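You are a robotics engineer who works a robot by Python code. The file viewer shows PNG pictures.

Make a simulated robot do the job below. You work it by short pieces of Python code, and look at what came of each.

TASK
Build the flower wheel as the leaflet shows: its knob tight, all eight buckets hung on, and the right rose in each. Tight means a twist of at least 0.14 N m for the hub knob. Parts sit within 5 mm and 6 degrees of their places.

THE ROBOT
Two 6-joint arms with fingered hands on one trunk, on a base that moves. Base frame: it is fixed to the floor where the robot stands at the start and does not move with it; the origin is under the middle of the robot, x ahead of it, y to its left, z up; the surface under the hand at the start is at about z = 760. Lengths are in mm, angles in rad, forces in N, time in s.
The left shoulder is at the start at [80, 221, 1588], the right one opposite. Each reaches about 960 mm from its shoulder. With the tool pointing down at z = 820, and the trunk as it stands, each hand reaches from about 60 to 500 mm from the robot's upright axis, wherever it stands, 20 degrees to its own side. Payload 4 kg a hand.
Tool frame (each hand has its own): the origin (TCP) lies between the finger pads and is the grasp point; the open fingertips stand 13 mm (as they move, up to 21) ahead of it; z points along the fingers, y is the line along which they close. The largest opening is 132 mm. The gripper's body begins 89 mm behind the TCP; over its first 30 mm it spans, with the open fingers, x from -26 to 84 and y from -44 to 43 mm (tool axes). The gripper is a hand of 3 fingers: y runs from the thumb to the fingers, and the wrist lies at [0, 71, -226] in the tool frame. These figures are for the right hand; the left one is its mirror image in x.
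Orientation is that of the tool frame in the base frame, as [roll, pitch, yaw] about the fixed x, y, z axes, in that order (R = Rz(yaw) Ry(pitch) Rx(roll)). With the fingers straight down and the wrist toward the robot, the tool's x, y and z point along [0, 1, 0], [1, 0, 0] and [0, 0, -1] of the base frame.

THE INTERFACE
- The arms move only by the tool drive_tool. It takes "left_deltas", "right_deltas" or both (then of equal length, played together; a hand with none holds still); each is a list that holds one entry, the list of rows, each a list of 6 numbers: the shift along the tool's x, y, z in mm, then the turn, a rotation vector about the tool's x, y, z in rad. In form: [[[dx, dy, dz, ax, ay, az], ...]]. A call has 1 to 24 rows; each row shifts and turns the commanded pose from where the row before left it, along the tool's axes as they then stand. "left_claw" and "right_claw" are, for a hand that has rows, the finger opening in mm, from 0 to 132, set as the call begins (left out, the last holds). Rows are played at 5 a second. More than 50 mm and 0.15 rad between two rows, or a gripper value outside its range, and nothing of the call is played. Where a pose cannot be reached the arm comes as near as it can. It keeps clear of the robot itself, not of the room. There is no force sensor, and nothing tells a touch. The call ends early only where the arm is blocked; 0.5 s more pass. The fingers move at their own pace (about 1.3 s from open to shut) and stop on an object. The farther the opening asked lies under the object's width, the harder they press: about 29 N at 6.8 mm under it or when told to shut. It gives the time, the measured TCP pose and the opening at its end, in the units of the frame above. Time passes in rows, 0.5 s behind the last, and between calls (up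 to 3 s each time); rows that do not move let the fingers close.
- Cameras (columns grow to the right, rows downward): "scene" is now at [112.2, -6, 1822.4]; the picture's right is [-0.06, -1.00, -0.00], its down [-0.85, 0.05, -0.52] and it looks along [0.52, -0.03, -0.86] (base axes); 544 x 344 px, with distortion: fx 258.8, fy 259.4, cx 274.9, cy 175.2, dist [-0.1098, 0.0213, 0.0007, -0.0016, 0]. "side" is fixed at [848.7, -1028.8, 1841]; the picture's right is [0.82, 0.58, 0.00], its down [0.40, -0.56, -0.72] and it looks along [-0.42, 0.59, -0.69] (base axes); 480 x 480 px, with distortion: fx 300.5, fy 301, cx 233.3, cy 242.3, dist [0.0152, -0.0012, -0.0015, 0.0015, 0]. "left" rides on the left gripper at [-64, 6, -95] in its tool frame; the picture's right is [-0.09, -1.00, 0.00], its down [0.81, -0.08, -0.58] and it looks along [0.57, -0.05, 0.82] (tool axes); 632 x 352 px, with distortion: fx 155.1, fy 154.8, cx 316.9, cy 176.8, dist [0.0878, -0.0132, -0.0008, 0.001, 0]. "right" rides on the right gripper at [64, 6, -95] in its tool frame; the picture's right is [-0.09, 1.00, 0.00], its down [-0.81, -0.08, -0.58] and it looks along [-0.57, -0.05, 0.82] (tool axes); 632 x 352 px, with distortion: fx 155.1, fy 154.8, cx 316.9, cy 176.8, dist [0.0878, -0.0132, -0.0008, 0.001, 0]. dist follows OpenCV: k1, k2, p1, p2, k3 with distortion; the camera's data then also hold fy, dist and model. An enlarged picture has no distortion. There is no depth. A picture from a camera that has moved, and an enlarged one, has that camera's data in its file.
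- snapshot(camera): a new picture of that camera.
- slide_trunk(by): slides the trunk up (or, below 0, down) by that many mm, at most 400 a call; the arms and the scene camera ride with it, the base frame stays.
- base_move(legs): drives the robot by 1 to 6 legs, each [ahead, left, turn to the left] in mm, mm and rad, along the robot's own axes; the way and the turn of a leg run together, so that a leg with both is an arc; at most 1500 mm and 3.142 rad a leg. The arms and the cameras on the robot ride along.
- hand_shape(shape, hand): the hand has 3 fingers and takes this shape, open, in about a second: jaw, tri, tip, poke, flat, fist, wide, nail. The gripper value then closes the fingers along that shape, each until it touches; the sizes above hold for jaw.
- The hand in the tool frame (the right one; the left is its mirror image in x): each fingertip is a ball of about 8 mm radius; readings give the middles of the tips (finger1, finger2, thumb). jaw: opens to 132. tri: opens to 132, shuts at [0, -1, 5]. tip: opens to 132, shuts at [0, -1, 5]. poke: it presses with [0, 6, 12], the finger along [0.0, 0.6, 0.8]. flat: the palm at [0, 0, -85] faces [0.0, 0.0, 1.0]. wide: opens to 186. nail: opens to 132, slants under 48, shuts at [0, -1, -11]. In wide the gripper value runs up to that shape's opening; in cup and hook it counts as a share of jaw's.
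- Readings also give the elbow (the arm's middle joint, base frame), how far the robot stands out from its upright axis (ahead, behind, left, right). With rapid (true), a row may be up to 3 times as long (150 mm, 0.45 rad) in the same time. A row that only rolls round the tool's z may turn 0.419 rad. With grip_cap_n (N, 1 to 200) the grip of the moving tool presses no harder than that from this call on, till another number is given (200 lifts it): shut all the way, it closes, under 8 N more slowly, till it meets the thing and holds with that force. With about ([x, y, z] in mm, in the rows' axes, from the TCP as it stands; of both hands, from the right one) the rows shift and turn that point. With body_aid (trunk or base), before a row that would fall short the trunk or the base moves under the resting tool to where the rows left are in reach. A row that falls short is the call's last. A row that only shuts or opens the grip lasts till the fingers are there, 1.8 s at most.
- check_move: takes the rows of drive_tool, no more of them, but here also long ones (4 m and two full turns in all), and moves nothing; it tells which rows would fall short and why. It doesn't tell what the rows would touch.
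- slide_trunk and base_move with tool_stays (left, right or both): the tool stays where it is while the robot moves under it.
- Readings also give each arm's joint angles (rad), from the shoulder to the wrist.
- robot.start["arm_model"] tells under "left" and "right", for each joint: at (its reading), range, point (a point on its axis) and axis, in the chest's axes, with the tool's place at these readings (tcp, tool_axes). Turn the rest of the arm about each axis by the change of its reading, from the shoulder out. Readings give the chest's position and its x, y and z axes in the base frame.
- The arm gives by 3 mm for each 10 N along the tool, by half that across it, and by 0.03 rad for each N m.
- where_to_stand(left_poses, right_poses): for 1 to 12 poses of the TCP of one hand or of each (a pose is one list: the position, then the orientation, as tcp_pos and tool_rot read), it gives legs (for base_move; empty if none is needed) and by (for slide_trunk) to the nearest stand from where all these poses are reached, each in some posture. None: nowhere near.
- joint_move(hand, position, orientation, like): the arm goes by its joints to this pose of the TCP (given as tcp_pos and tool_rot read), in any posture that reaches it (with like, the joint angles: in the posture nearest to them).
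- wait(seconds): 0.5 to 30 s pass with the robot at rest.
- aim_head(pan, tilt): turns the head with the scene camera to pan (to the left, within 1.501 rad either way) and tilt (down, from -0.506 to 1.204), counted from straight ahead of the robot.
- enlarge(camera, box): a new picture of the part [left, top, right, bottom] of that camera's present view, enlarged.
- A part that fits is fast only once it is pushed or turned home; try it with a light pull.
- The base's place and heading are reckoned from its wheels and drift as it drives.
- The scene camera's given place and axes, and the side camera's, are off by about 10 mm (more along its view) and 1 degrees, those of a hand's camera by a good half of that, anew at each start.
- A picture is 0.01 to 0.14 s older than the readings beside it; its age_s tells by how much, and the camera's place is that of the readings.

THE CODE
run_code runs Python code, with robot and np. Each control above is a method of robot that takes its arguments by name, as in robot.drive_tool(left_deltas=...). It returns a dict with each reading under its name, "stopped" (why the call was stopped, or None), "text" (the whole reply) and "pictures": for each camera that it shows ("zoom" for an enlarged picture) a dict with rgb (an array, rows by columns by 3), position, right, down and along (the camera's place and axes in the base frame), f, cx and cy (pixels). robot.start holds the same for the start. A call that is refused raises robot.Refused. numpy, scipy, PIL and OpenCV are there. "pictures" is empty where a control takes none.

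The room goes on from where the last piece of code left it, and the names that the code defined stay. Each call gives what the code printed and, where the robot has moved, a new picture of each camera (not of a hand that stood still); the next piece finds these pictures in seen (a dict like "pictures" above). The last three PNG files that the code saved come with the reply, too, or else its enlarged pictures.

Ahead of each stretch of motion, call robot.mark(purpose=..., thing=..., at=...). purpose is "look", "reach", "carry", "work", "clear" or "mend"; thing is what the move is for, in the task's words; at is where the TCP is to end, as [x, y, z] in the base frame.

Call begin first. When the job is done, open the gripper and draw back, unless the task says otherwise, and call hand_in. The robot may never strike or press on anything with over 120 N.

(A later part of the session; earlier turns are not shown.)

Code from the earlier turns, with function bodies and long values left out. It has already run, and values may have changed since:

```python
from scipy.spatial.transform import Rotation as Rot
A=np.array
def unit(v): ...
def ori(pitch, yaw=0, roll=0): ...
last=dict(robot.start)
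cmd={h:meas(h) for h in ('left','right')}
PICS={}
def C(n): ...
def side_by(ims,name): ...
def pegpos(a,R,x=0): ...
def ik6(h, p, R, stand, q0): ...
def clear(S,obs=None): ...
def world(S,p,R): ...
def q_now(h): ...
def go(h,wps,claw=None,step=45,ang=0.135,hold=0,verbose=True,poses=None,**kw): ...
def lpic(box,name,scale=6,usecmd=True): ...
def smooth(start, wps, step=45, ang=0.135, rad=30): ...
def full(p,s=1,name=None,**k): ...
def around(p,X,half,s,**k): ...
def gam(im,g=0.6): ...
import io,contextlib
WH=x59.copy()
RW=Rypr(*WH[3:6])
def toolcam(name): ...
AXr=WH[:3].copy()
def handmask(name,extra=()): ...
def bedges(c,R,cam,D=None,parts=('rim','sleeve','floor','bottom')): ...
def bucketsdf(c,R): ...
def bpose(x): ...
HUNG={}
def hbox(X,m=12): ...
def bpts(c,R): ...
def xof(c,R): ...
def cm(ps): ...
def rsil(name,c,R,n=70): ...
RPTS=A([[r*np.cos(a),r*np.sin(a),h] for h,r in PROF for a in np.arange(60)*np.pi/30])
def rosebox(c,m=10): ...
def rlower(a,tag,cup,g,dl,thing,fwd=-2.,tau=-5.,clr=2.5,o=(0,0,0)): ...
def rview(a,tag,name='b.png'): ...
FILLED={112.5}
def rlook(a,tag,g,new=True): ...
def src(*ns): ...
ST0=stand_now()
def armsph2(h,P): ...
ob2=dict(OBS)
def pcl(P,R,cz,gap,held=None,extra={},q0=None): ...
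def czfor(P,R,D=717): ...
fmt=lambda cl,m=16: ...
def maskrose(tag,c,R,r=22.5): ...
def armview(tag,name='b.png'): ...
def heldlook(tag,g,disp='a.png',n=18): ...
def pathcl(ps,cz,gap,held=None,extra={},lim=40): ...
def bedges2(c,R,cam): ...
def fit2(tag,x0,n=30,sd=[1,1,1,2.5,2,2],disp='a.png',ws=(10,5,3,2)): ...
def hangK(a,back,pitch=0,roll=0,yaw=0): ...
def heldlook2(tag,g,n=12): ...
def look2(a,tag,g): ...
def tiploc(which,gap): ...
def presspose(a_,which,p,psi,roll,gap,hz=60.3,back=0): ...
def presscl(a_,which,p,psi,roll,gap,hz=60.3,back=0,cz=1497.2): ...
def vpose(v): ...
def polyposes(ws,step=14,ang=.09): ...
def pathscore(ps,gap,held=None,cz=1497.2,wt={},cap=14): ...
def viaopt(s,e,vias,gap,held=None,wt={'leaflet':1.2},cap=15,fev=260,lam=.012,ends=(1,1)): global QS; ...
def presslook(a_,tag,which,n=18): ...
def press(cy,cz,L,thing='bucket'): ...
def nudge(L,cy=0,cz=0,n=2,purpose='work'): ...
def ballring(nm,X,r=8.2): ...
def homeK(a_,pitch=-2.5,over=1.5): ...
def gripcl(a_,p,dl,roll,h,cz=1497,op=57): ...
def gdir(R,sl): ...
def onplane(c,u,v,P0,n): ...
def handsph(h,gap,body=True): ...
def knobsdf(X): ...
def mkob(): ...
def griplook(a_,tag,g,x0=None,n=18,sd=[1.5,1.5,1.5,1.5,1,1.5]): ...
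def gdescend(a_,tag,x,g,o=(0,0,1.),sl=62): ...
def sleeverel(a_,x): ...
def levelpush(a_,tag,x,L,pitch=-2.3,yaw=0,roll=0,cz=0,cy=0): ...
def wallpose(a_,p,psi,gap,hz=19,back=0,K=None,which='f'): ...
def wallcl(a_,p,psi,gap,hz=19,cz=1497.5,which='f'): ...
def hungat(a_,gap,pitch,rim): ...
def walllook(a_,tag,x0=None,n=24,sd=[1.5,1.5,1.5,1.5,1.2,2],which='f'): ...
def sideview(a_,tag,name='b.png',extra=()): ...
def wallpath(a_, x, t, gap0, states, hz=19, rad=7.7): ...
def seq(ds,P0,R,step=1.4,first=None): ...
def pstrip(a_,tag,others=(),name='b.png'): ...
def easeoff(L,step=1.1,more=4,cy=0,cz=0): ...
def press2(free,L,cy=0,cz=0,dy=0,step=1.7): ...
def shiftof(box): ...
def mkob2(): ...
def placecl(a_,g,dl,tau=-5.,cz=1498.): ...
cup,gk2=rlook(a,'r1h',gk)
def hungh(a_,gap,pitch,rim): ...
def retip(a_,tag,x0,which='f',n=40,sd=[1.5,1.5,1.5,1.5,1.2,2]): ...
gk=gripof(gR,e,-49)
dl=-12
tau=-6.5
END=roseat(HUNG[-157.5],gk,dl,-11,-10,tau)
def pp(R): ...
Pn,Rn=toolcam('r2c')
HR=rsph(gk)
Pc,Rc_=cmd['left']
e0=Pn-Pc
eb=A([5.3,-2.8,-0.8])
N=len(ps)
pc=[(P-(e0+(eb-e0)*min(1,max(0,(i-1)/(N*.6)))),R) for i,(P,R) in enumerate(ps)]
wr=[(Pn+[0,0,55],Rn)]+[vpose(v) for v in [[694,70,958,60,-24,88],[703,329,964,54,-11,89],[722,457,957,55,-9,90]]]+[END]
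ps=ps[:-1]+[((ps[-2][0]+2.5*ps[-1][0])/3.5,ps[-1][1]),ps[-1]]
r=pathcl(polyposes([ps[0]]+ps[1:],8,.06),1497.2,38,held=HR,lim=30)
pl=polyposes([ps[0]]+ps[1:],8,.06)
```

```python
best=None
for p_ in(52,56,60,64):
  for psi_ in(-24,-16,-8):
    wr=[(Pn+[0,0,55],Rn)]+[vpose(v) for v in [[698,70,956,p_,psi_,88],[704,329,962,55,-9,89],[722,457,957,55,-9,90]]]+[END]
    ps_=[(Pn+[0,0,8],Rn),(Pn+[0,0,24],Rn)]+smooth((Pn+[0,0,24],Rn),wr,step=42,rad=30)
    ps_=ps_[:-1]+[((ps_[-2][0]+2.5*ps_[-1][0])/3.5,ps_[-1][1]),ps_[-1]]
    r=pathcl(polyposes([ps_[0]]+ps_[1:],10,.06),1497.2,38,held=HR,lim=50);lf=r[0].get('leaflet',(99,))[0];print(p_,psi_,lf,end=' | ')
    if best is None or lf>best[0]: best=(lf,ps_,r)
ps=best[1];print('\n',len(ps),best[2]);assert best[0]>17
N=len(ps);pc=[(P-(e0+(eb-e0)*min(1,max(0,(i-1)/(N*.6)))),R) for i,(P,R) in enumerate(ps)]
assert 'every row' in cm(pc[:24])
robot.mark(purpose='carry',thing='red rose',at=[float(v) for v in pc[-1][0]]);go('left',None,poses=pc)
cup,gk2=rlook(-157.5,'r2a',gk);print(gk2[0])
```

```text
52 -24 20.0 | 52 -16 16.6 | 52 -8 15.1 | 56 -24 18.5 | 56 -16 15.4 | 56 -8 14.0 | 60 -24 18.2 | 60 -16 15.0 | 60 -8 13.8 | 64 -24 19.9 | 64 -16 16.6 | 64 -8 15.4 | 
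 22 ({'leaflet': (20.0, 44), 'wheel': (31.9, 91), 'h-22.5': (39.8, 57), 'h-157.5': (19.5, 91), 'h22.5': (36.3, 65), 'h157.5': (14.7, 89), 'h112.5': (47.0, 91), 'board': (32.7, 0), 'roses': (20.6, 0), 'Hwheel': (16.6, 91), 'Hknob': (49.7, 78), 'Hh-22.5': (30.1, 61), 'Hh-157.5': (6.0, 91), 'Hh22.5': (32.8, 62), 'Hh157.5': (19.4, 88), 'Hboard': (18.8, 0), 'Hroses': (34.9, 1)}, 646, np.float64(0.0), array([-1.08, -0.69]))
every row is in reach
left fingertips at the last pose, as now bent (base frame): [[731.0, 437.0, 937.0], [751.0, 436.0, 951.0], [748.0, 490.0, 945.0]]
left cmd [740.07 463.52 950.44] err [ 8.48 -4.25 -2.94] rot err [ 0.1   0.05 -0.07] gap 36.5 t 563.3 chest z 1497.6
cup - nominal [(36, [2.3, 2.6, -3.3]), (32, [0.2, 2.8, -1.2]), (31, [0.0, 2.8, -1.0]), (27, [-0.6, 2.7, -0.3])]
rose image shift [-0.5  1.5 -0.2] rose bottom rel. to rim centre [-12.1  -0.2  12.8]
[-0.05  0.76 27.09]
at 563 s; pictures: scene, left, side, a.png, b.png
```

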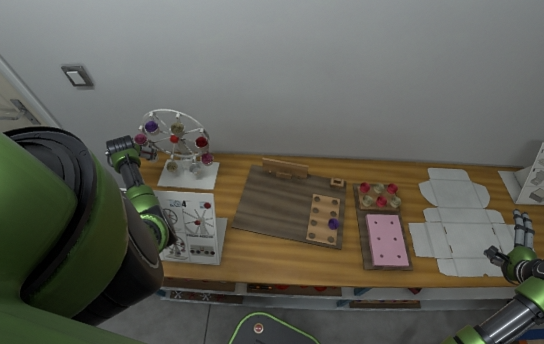

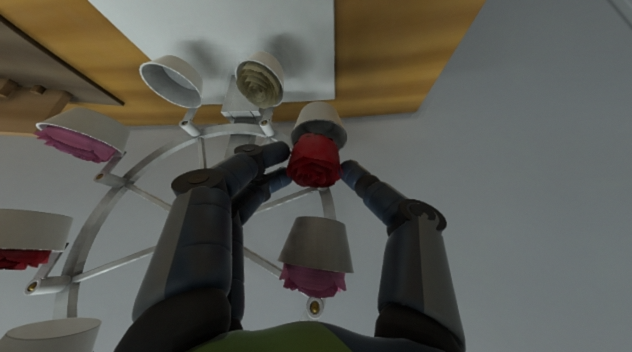

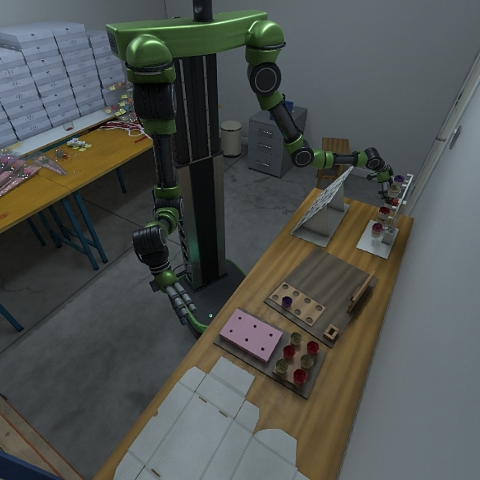

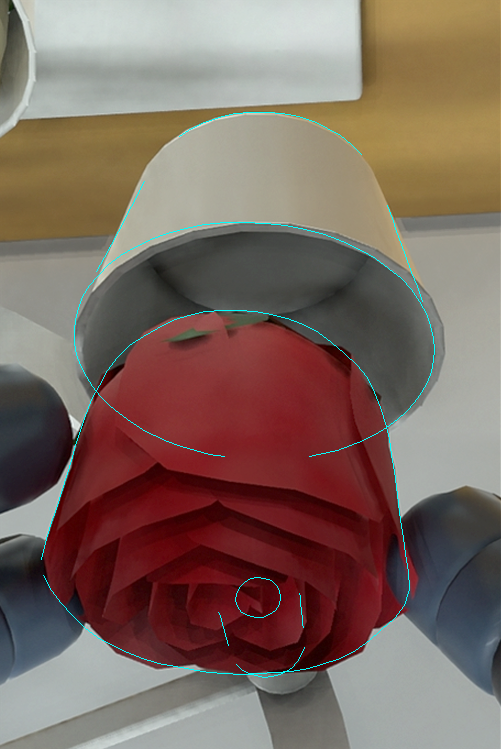

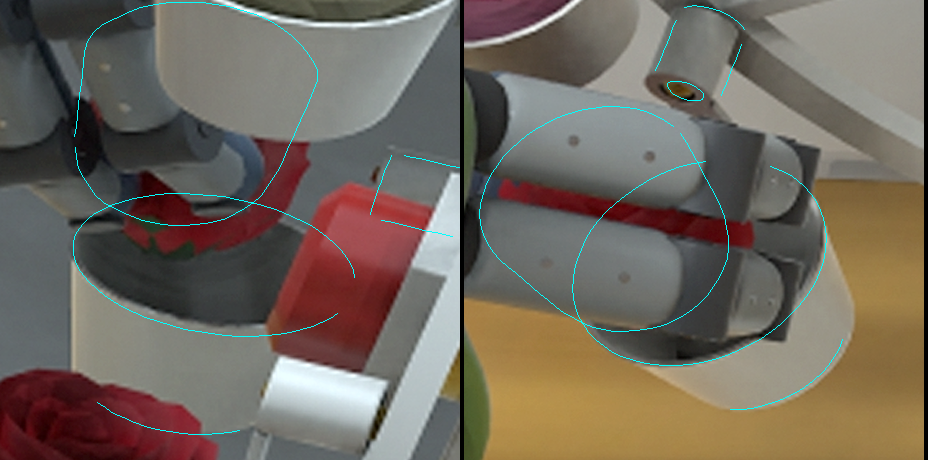

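```python
x=fit2('r2a',xof(*HUNG[-157.5])+A([0,3,0,0,0,0]),n=40,sd=[1.5,1.5,1.5,1.5,1.2,2.5]);sleeverel(-157.5,x)
cc,Rcc=bpose(x);Pt,Rt=toolcam('r2a');T=Pt+A(last['left_fingertips'])@Rt.T
Rr=Rt@gk2[1].T;cr=Pt-Rr@gk2[0];print('rose bottom rel rim',(Rcc.T@(cr-cc)-[0,0,28.3]).round(1),last['left_fingertips'])
def ballring(nm,c,r=8.2):
    d=unit(c-C(nm)['position']);u=unit(np.cross(d,[0,0,1.]));v=np.cross(d,u);t=np.linspace(0,2*np.pi,40);return c+r*(np.cos(t)[:,None]*u+np.sin(t)[:,None]*v)
with contextlib.redirect_stdout(io.StringIO()):
    side_by([gam(around(nm,cc+[-5,0,45],hh,330/hh,gain=1.3,lines=bedges(cc,Rcc,C(nm)['position'],parts=('rim','sleeve','bottom'))+[cr+rsil(nm,cr,Rr)@Rr.T]+[ballring(nm,t_) for t_ in T]),.85) for nm,hh in(('r2ad',150),('r2as',160))],'b.png')
    lpic(rosebox(cr,14),'r2a2');side_by([gam(full(PICS['r2c'],.9,gain=1.4),.75),gam(full(PICS['r2a2'],.9,gain=1.4),.75)],'c.png')
```

```text
[762.13 459.2  885.38   1.18  -6.14  -3.69] [83, 83, 83, 82, 82, 82, 82, 82]
sleeve rear - peg root [-6.7  1.3  2.7] roll,pitch,yaw [-3.49 -6.21 -0.67]
rose bottom rel rim [-8.8 -1.9  9. ] [[-12.6, 26.8, 5.0], [12.2, 25.1, 5.6], [0.2, -27.4, 4.0]]
at 563 s; pictures: a.png, b.png, c.png
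```

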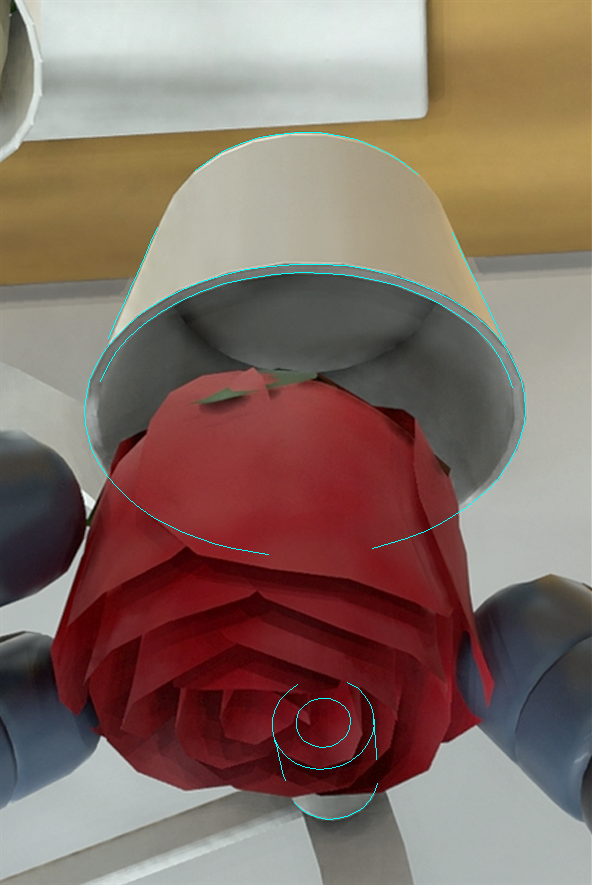

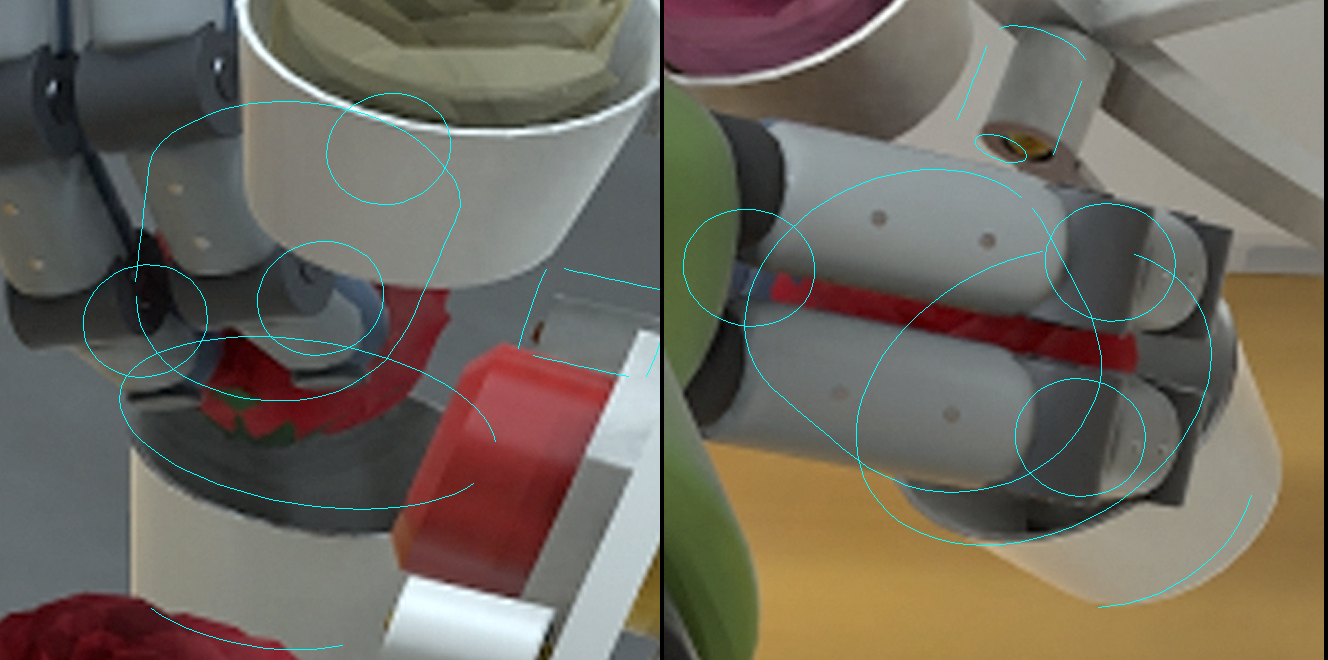

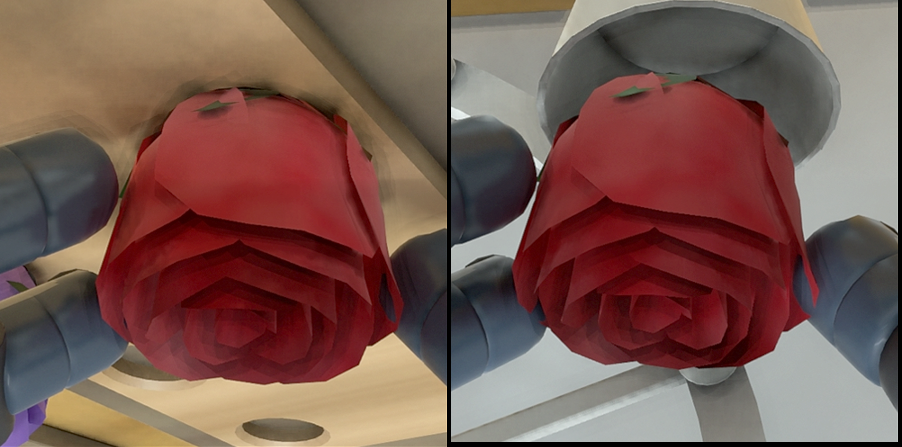

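```python
HUNG[-157.5]=(cc,Rcc)
rlower(-157.5,'r2a',(cc,Rcc),gk2,dl,'red rose',fwd=-1.5,tau=tau,clr=2.2,o=(-0.5,0.3,0.6))
lpic(hbox(np.vstack([bpts(cc,Rcc),cr+RPTS[::9]@Rr.T]),8),'r2b');handmask('r2b')
Pt,Rt=toolcam('r2b');Rr=Rt@gk2[1].T;cr=Pt-Rr@gk2[0];print('rose bottom rel rim',(Rcc.T@(cr-cc)-[0,0,28.3]).round(1))
rview(-157.5,'r2v')
gam(full(PICS['r2b'],1.2,gain=1.4,lines=bedges(cc,Rcc,C('r2b')['position'],parts=('rim','sleeve','bottom'))),.8).save('a.png')
```

```text
depth 5.5
move [  8.3   1.8 -13.1] [ 0.  0. -0.]
left cmd [748.4  465.33 937.36] err [ 6.68 -2.89 -4.86] rot err [ 0.02  0.12 -0.08] gap 36.5 t 564.2 chest z 1497.6
rose bottom rel rim [-3.   1.8 -5.3]
at 564 s; pictures: scene, left, side, b.png, a.png
```

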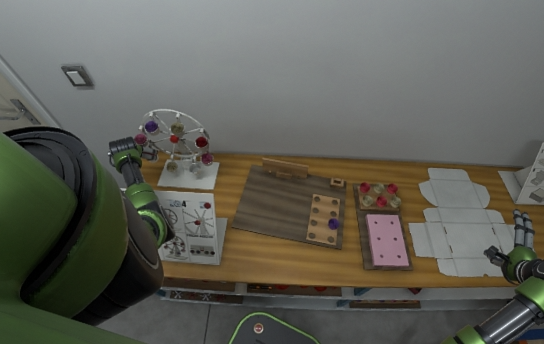

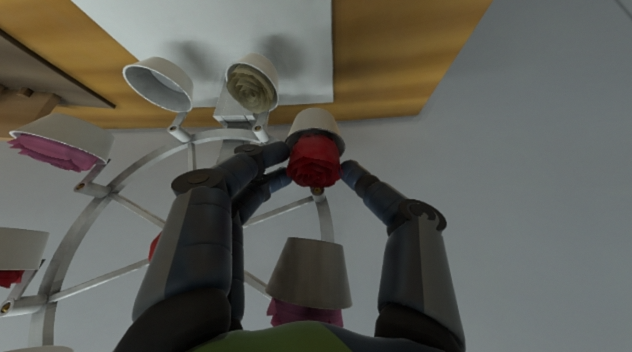

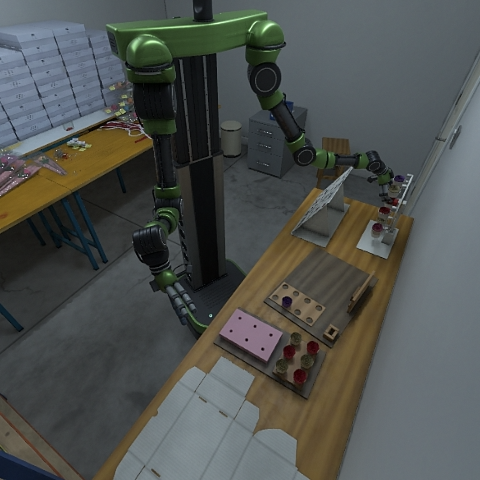

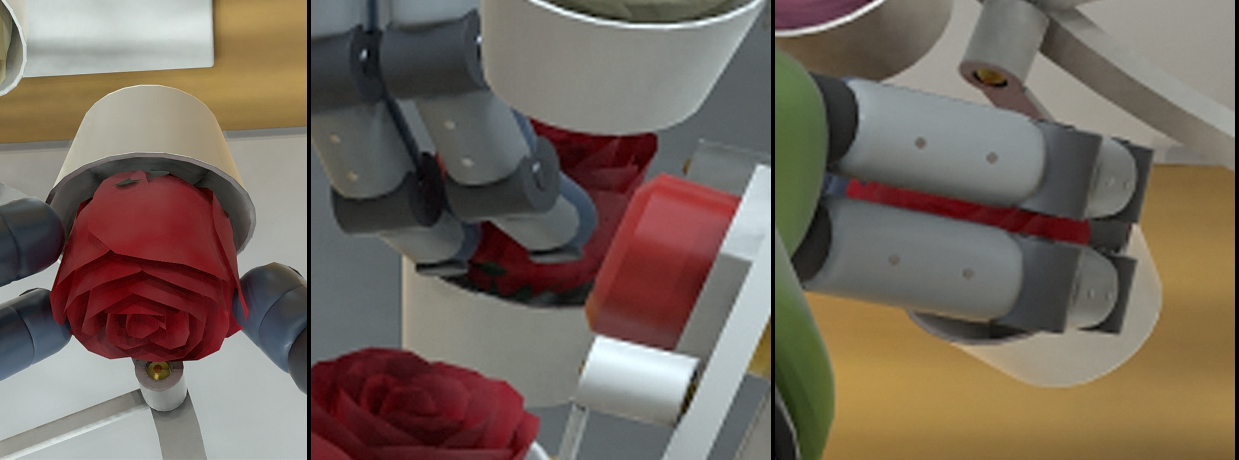

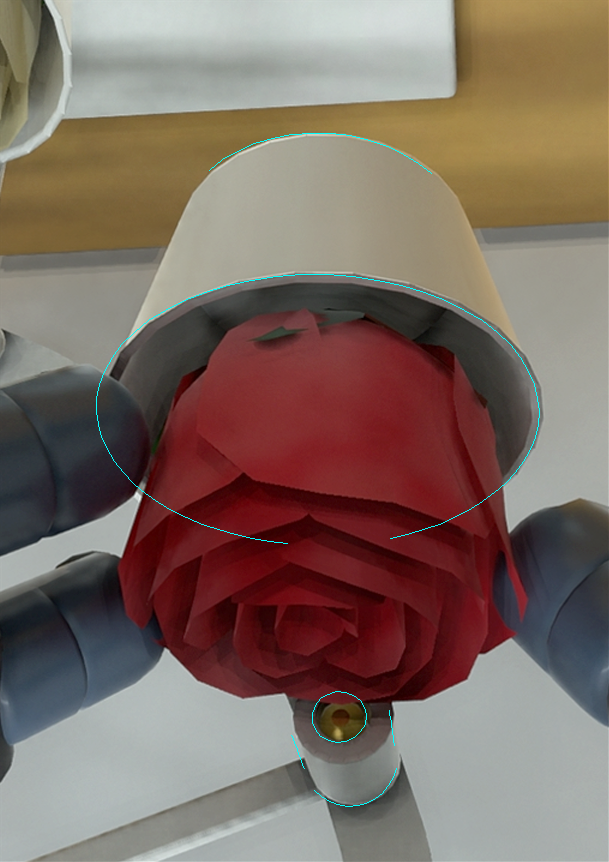

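```python
P,R=cmd['left'];P2=P+RW@A([1.4,-0.7,0.3])
robot.mark(purpose='carry',thing='red rose',at=[float(v) for v in P2]);go('left',None,poses=[(P2,R)])
robot.mark(purpose='clear',thing='red rose',at=[float(v) for v in P2]);go('left',None,poses=[(P2,R)],claw=48)
FILLED.add(-157.5);rview(-157.5,'r2w')
x,t=walllook(-157.5,'r2x',which='f',n=36)
```

```text
left cmd [749.82 464.67 937.66] err [ 5.75 -2.44 -4.56] rot err [ 0.1   0.05 -0.07] gap 36.5 t 564.7 chest z 1497.6
left cmd [749.82 464.67 937.66] err [ 6.75 -3.14 -3.66] rot err [ 0.1   0.05 -0.07] gap 46.9 t 565.7 chest z 1497.6
[763.04 459.19 885.3    1.17  -6.26  -4.06] [130, 129, 128, 128, 128, 127, 127, 127]
moved [ 0.9 -0.  -0.1 -0.  -0.1 -0.4] tip [  5.1 -34.4  50.2] gap to wall -4.6 tool err [ 5.  -2.3 -2.1]
sleeve rear - peg root [-5.9  1.6  2.7] roll,pitch,yaw [-3.85 -6.34 -0.71]
at 566 s; pictures: scene, left, side, b.png, a.png
```

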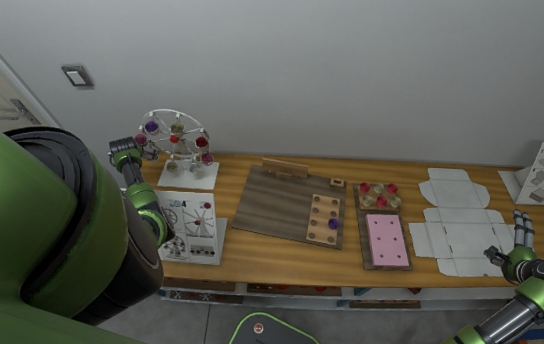

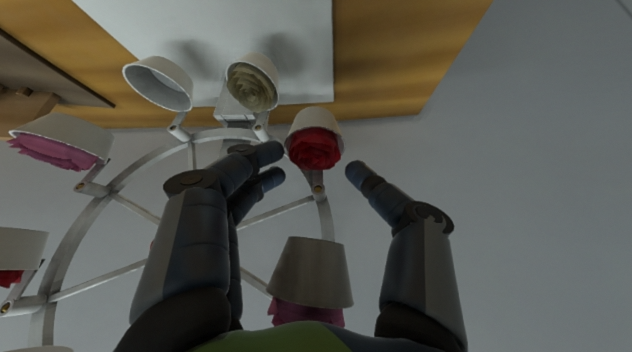

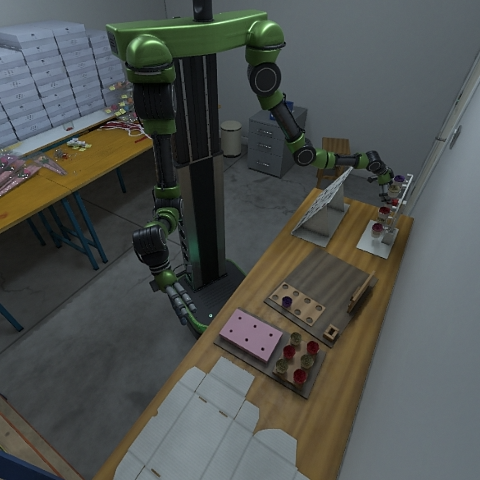

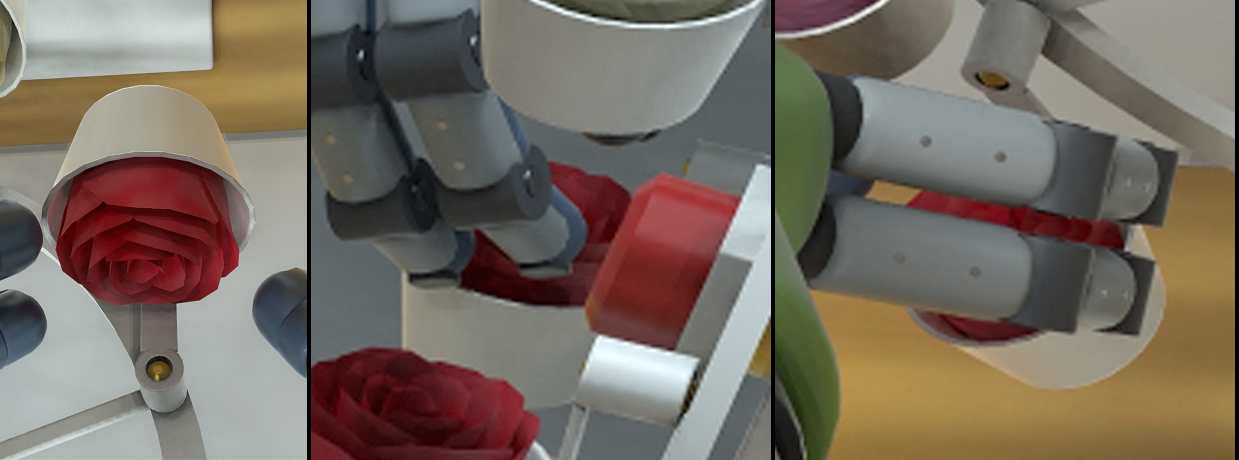

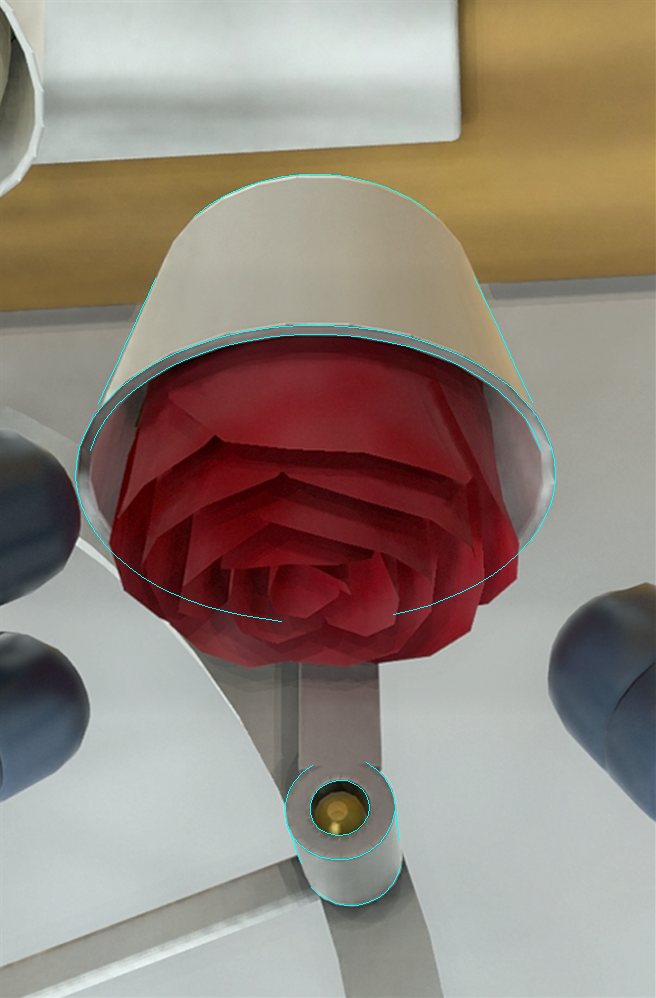

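```python
HUNG[-157.5]=bpose(x);mkob2();x157=x.copy()
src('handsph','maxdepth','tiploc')
c,Rb=HUNG[-157.5];Pt,Rt=toolcam('r2x');print(WH)
print(((Pt+A(last['left_fingertips'])@Rt.T-c)@Rb).round(1))
```

```text
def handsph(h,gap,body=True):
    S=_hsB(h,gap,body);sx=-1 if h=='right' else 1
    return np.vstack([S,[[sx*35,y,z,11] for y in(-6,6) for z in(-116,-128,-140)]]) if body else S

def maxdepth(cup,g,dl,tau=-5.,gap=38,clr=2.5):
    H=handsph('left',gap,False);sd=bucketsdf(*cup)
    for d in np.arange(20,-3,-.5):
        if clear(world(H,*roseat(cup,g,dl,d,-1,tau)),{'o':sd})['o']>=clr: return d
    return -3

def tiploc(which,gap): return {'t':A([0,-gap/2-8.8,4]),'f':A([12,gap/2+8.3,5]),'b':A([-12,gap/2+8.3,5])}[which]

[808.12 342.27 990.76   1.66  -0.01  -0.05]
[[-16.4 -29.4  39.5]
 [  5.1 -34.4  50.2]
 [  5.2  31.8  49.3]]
at 566 s; pictures: none, as the robot has not moved
```

```python
sd=bucketsdf(c,Rb);H=handsph('left',62,False)
for dy in(0,1,2,3,4,5,6):
    P=Pt+RW@A([9,dy,-12.5]);W=world(H,P,Rt);d=sd(W[:,:3])-W[:,3];i=d.argmin()
    print(dy,d.min().round(1),H[i].round(1),((W[i,:3]-c)@Rb).round(1),((P+Rt@tiploc('b',62)-c)@Rb).round(1))
print(fmt(pcl(Pt+RW@A([9,3,-12.5]),Rt,1497.6,62)[0],30))
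for which,p,psi,gap in [('f',60,-6,30),('f',56,-8,30),('f',60,-12,30),('f',64,-6,30),('f',60,0,30),('f',60,-6,24)]:
  for a in(-112.5,-67.5):
    cl,reach,e,q=presscl(a,which,p,psi,90,gap,64.5,0)
    print(a,which,p,psi,gap,{k:round(v,1) for k,v in sorted(cl.items(),key=lambda kv:kv[1])[:5]},round(reach),np.round(e,2),presspose(a,which,p,psi,90,gap,64.5,6)[0].round(1))
```

```text
0 3.4 [-12.   39.3   5.    8.4] [ -9.8 -35.9  25.5] [ -9.8 -35.9  25.5]
1 2.5 [-12.   39.3   5.    8.4] [ -9.9 -34.9  25.6] [ -9.9 -34.9  25.6]
2 1.6 [-12.   39.3   5.    8.4] [ -9.9 -33.9  25.6] [ -9.9 -33.9  25.6]
3 0.6 [-12.   39.3   5.    8.4] [ -9.9 -32.9  25.7] [ -9.9 -32.9  25.7]
4 -0.3 [-12.   39.3   5.    8.4] [ -9.9 -31.9  25.8] [ -9.9 -31.9  25.8]
5 -1.3 [-12.   39.3   5.    8.4] [ -9.9 -30.9  25.8] [ -9.9 -30.9  25.8]
6 -2.2 [-12.   39.3   5.    8.4] [ -9.9 -30.   25.9] [ -9.9 -30.   25.9]
{'wheel': 29, 'h-157.5': 1, 'h157.5': 2}
-112.5 f 60 -6 30 {'h-157.5': -25.1, 'own': 5.2, 'h157.5': 6.3, 'wheel': 19.7, 'h112.5': 32.5} 683 0.0 [758.8 416.  878.2]
-67.5 f 60 -6 30 {'own': 15.3, 'wheel': 18.8, 'h-22.5': 19.0, 'knob': 26.4, 'h-112.5': 26.9} 650 0.03 [762.1 316.6 877.4]
-112.5 f 56 -8 30 {'h-157.5': -25.7, 'own': 3.7, 'h157.5': 10.6, 'wheel': 20.0, 'leaflet': 25.0} 682 0.0 [759.8 416.4 877.3]
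-67.5 f 56 -8 30 {'leaflet': 15.4, 'own': 15.7, 'wheel': 19.1, 'h-22.5': 20.7, 'h-112.5': 26.1} 648 0.01 [763.1 317.  876.5]
-112.5 f 60 -12 30 {'h-157.5': -26.7, 'h157.5': -0.4, 'own': 5.2, 'wheel': 20.0, 'h112.5': 33.1} 687 0.0 [761.4 417.  878.2]
-67.5 f 60 -12 30 {'own': 15.7, 'wheel': 19.1, 'h-22.5': 21.7, 'knob': 22.6, 'h-112.5': 27.1} 652 0.01 [764.7 317.6 877.4]
-112.5 f 64 -6 30 {'h-157.5': -26.9, 'h157.5': 0.1, 'own': 6.8, 'wheel': 19.4, 'h112.5': 22.2} 686 0.01 [758.7 416.  879.1]
-67.5 f 64 -6 30 {'own': 15.0, 'knob': 18.2, 'h-22.5': 18.3, 'wheel': 18.5, 'h67.5': 21.3} 654 0.0 [762.  316.6 878.3]
-112.5 f 60 0 30 {'h-157.5': -21.0, 'own': 5.3, 'h157.5': 13.1, 'wheel': 19.3, 'h112.5': 32.0} 680 0.02 [756.3 414.8 878.2]
-67.5 f 60 0 30 {'own': 14.9, 'h-22.5': 16.2, 'wheel': 18.4, 'h-112.5': 27.4, 'knob': 29.8} 649 0.0 [759.6 315.4 877.4]
-112.5 f 60 -6 24 {'h-157.5': -23.7, 'own': 5.2, 'h157.5': 7.8, 'wheel': 19.5, 'h112.5': 31.8} 681 0.0 [758.5 413.  878.2]
-67.5 f 60 -6 24 {'own': 15.2, 'h-22.5': 17.1, 'wheel': 18.6, 'knob': 26.8, 'leaflet': 29.1} 649 0.04 [761.8 313.6 877.4]
at 566 s; pictures: none, as the robot has not moved
```

```python
res=[]
for which in 'ft':
  for p in(44,50,56,62):
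    for psi in(-20,-10,0,10,20):
      for gap in(4,30):
        cl,reach,e,q=presscl(-112.5,which,p,psi,90,gap,64.5,0);own=cl.pop('own');res.append((min(cl.values()),which,p,psi,gap,round(own,1),{k:round(v) for k,v in sorted(cl.items(),key=lambda kv:kv[1])[:3]},round(reach),round(e,1)))
for r in sorted(res,key=lambda r:-r[0])[:14]: print(r[1:])
print()
for p in(55.6,52,48,44):
  for fw in(0,5,9):
    R=ori(p,-8.3,90.4);P=c+Rb@A([-18.9+fw,-np.sqrt(33.5**2-(18.9-fw)**2)-1.5,25.5])-R@tiploc('b',62);print(p,fw,fmt(pcl(P,R,1497.6,62)[0],30),(P-Pt).round(1))
```

```text
('t', 50, 10, 30, 12.6, {'wheel': 15, 'h-157.5': 16, 'post': 16}, 664, np.float64(0.0))
('t', 56, 10, 30, 12.2, {'wheel': 14, 'h-157.5': 14, 'post': 15}, 669, np.float64(0.0))
('f', 50, 20, 4, 1.6, {'h-157.5': 13, 'wheel': 17, 'leaflet': 18}, 672, np.float64(0.0))
('f', 56, 20, 4, 3.8, {'h-157.5': 9, 'wheel': 17, 'h67.5': 23}, 676, np.float64(0.0))
('t', 50, 0, 30, 11.9, {'h-157.5': 9, 'leaflet': 9, 'wheel': 17}, 659, np.float64(0.0))
('t', 44, 20, 30, 13.3, {'post': 9, 'leaflet': 12, 'wheel': 13}, 672, np.float64(0.0))
('t', 56, 0, 30, 11.6, {'h-157.5': 9, 'wheel': 16, 'post': 23}, 663, np.float64(0.0))
('t', 62, 0, 30, 11.3, {'h-157.5': 8, 'wheel': 16, 'knob': 17}, 669, np.float64(0.0))
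('t', 50, 20, 30, 13.1, {'post': 8, 'wheel': 12, 'h-157.5': 22}, 674, np.float64(0.0))
('t', 50, 10, 4, 7.8, {'h-157.5': 8, 'wheel': 10, 'leaflet': 19}, 666, np.float64(0.0))
('t', 56, 20, 30, 12.8, {'h67.5': 7, 'post': 8, 'wheel': 11}, 679, np.float64(0.0))
('t', 44, 20, 4, 7.2, {'wheel': 7, 'leaflet': 10, 'h-157.5': 18}, 672, np.float64(0.0))
('t', 56, 10, 4, 8.8, {'h-157.5': 7, 'wheel': 10, 'post': 23}, 671, np.float64(0.0))
('t', 50, 20, 4, 8.1, {'wheel': 6, 'h-157.5': 15, 'post': 20}, 674, np.float64(0.0))

55.6 0 {'h-157.5': 1, 'h157.5': 10} [ -0.2   6.8 -13.9]
55.6 5 {'h-157.5': 1, 'h157.5': 6} [  4.9   4.1 -13.2]
55.6 9 {'wheel': 29, 'h-157.5': 1, 'h157.5': 2} [  8.8   2.7 -12.6]
52 0 {'h-157.5': 1, 'h157.5': 16} [ -0.9   6.9 -13.5]
52 5 {'h-157.5': 1, 'h157.5': 12} [  4.2   4.2 -12.8]
52 9 {'wheel': 30, 'h-157.5': 1, 'h157.5': 8} [  8.1   2.8 -12.2]
48 0 {'h-157.5': 1, 'h157.5': 24} [ -1.7   7.1 -13.1]
48 5 {'h-157.5': 1, 'h157.5': 19} [  3.3   4.4 -12.3]
48 9 {'h-157.5': 1, 'h157.5': 15} [  7.3   2.9 -11.8]
44 0 {'leaflet': 18, 'h-157.5': 1, 'h157.5': 28} [ -2.5   7.2 -12.7]
44 5 {'leaflet': 20, 'h-157.5': 1, 'h157.5': 26} [  2.5   4.5 -12. ]
44 9 {'leaflet': 22, 'h-157.5': 1, 'h157.5': 22} [  6.5   3.  -11.4]
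at 566 s; pictures: none, as the robot has not moved
```

```python
R=ori(50,-8.3,90.4);fw=5.5;P=c+Rb@A([-18.9+fw,-np.sqrt(33.5**2-(18.9-fw)**2)-3.0,25.0])-R@tiploc('b',61)
err=Pt-cmd['left'][0];Rm=Rot.from_matrix([cmd['left'][1],R]).mean().as_matrix()
ps=[((Pt+P)/2+[0,-1,2],Rm),(P,R)];print(pathcl(polyposes([(Pt,Rt)]+ps,2,.02),1497.6,61,lim=25))
ps=[(P_-err,R_) for P_,R_ in ps]
robot.mark(purpose='reach',thing='bucket',at=[float(v) for v in ps[-1][0]]);go('left',None,poses=ps,claw=62)
def sidelook(a_,tag,x0,k=0):
    c,Rb=bpose(x0);lpic(hbox(np.vstack([bpts(c,Rb),[AXr+RW@pegpos(a_,130,0)]]),12),tag);handmask(tag)
    if a_ in FILLED: maskrose(tag,c,Rb,20)
    x=fit2(tag,A(x0,float),n=36,sd=[1.5,1.5,1.5,1.2,1.2,1.5]);Pt,Rt=toolcam(tag);c2,R2=bpose(x);t=(Pt+A(last['left_fingertips'])@Rt.T-c2)@R2
    print('tips',t.round(1).tolist(),'gap to wall',[round(np.hypot(u[0],u[1])-8.2-(19.2+6.5*(u[2]+1.9)/28.3),1) for u in t]);sleeverel(a_,x);return x,t
x,t=sidelook(-157.5,'s157a',x157)
```

```text
({'h-157.5': (2.6, 7), 'h157.5': (12.2, 0)}, 671, np.float64(0.0), array([-0.61, -0.49]))
left cmd [754.06 466.73 924.8 ] err [ 7.81 -2.83 -2.2 ] rot err [-0.    0.06 -0.25] gap 61.4 t 566.6 chest z 1497.6
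[763.33 458.78 884.3    1.3   -6.42  -4.02] [132, 132, 132, 132, 131, 131, 131, 130]
tips [[-12.5, -31.9, 27.5], [7.7, -37.9, 39.8], [9.8, 42.1, 38.3]] gap to wall [np.float64(0.1), np.float64(1.7), np.float64(6.6)]
sleeve rear - peg root [-5.8  1.3  1.8] roll,pitch,yaw [-3.8  -6.51 -0.59]
at 567 s; pictures: scene, left, side, a.png
```

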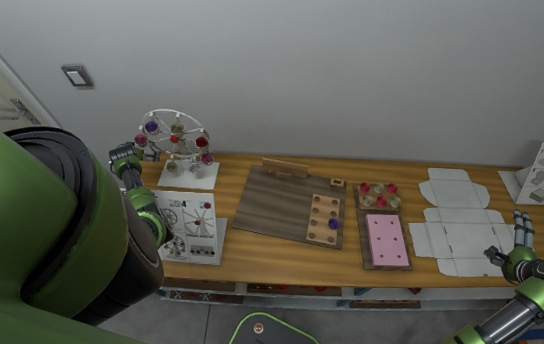

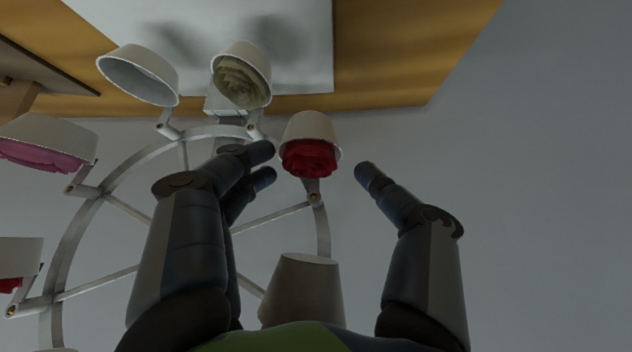

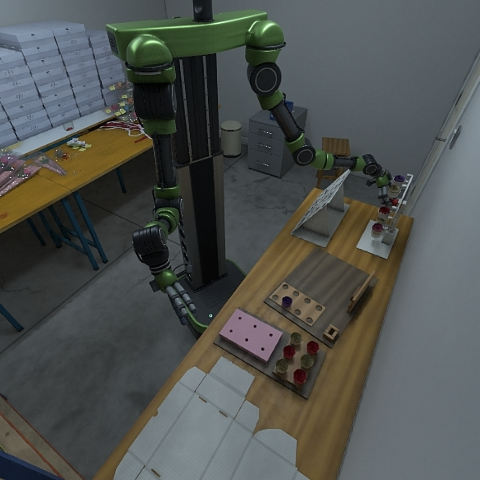

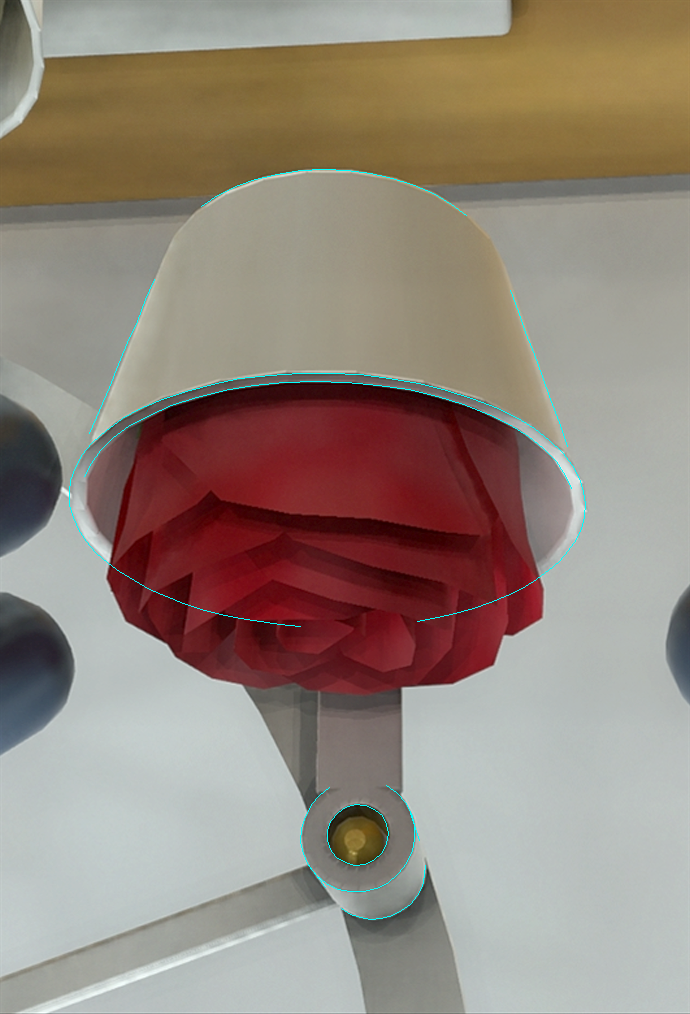

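```python
x157=x.copy();print(cmd['left'][0],last['clock'])
nudge(0,cy=2.8,cz=0,n=3)
x,t=sidelook(-157.5,'s157b',x157+A([0,3,0,0,0,3]))
```

```text
[754.06 466.73 924.8 ] 566.6
left cmd [753.98 469.53 924.8 ] err [ 6.91 -3.02 -1.6 ] rot err [-0.    0.06 -0.25] gap 61.4 t 567.6 chest z 1497.6
[762.96 460.85 884.66   0.83  -6.25  -2.32] [127, 127, 127, 127, 126, 126, 126, 125]
tips [[-12.7, -31.6, 28.6], [7.5, -36.1, 40.4], [8.9, 43.8, 36.7]] gap to wall [np.float64(-0.3), np.float64(-0.3), np.float64(8.5)]
sleeve rear - peg root [-5.9  1.5  2.1] roll,pitch,yaw [-2.14 -6.29 -0.96]
at 568 s; pictures: scene, side, a.png
```

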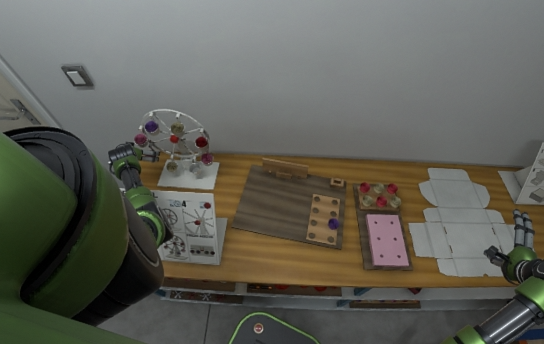

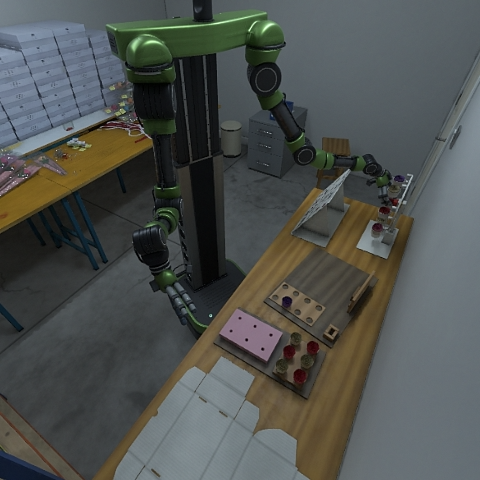

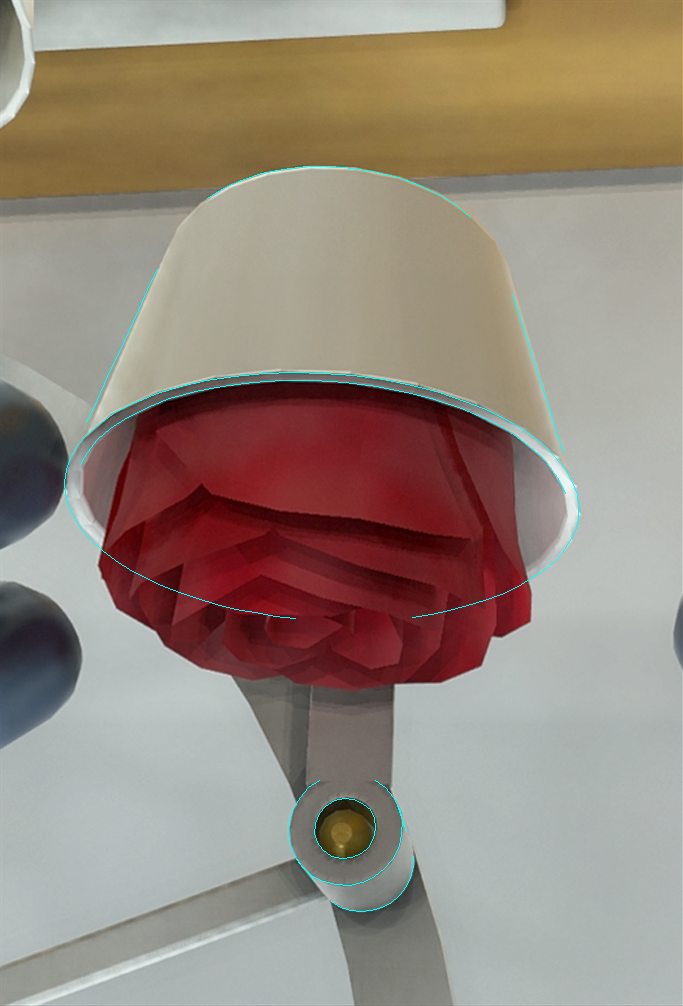

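```python
x157=x.copy();P,R=cmd['left']
ps=[(P+RW@A(v),R) for v in([0,.9,0],[0,1.7,0],[0,1.7,0],[-.5,0,0],[-1.5,-2,.3],[-5,-3.5,1])]
robot.mark(purpose='work',thing='bucket',at=[float(v) for v in ps[-1][0]]);go('left',None,poses=ps)
x,t=sidelook(-157.5,'s157c',x157+A([0,1,0,0,0,1]))
```

```text
left cmd [749.09 465.89 925.8 ] err [ 6.58 -3.95 -1.7 ] rot err [-0.08  0.13 -0.15] gap 61.4 t 569.1 chest z 1497.6
[762.73 458.29 884.32   1.38  -6.41  -4.26] [134, 133, 133, 133, 133, 133, 132, 131]
tips [[-17.3, -34.3, 29.5], [2.8, -39.2, 41.1], [4.9, 40.7, 39.9]] gap to wall [np.float64(3.8), np.float64(2.1), np.float64(4.0)]
sleeve rear - peg root [-6.4  1.1  1.8] roll,pitch,yaw [-4.04 -6.5  -0.52]
at 569 s; pictures: scene, left, side, a.png
```

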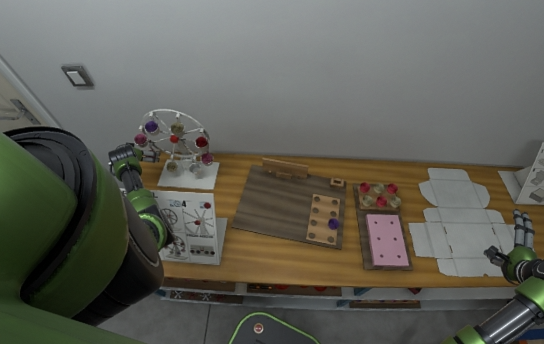

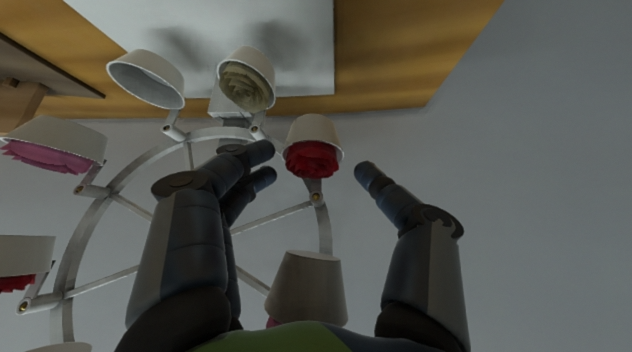

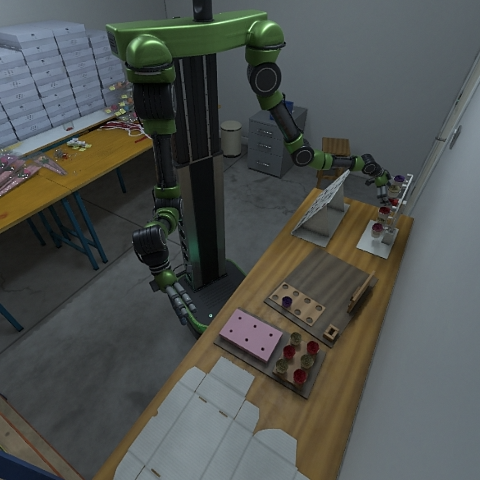

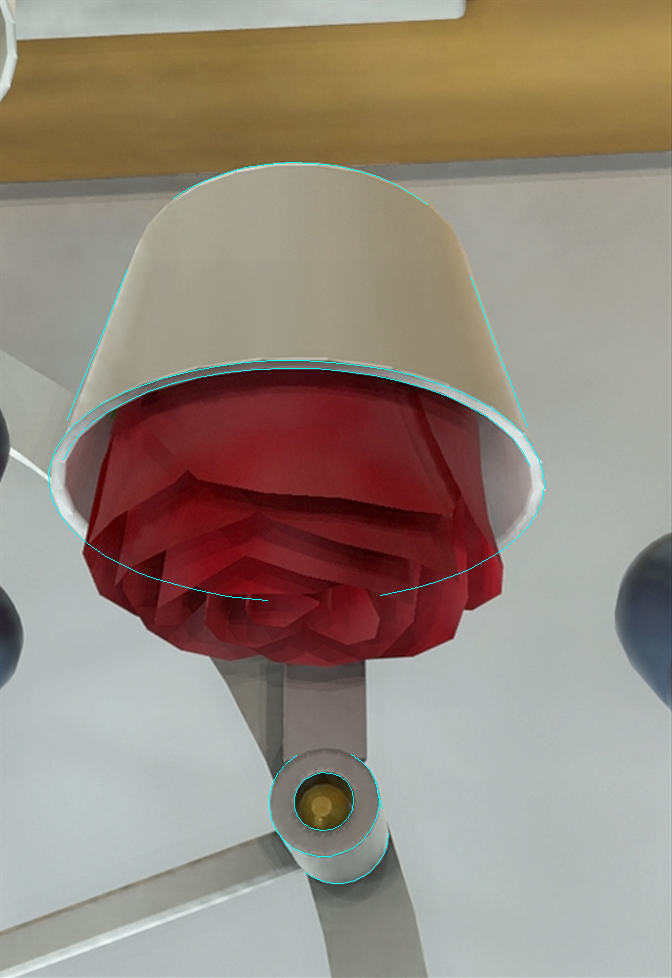

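```python
x157=x.copy();P,R=cmd['left'];P0=A([753.98,469.53,924.8])
ps=[(P0+RW@A(v),R) for v in([0,-1.8,0],[0,0,0],[0,1.4,.2],[0,2.8,.5],[0,4.2,.9],[0,5.5,1.2])]
robot.mark(purpose='work',thing='bucket',at=[float(v) for v in ps[-1][0]]);go('left',None,poses=ps)
x,t=sidelook(-157.5,'s157d',x157+A([0,10,1,-2,0,10]))
```

```text
left cmd [753.82 475.03 926.  ] err [ 5.3  -3.11 -0.3 ] rot err [-0.04  0.13 -0.23] gap 61.4 t 570.7 chest z 1497.6
[762.2  467.74 884.9   -0.66  -5.63   4.44] [131, 130, 130, 129, 129, 128, 128, 126]
tips [[-11.8, -30.1, 33.7], [8.3, -32.6, 46.2], [7.7, 46.3, 33.2]] gap to wall [np.float64(-3.2), np.float64(-4.8), np.float64(11.5)]
sleeve rear - peg root [-6.1  1.   1.9] roll,pitch,yaw [ 4.53 -5.58 -2.1 ]
at 571 s; pictures: scene, left, side, a.png
```

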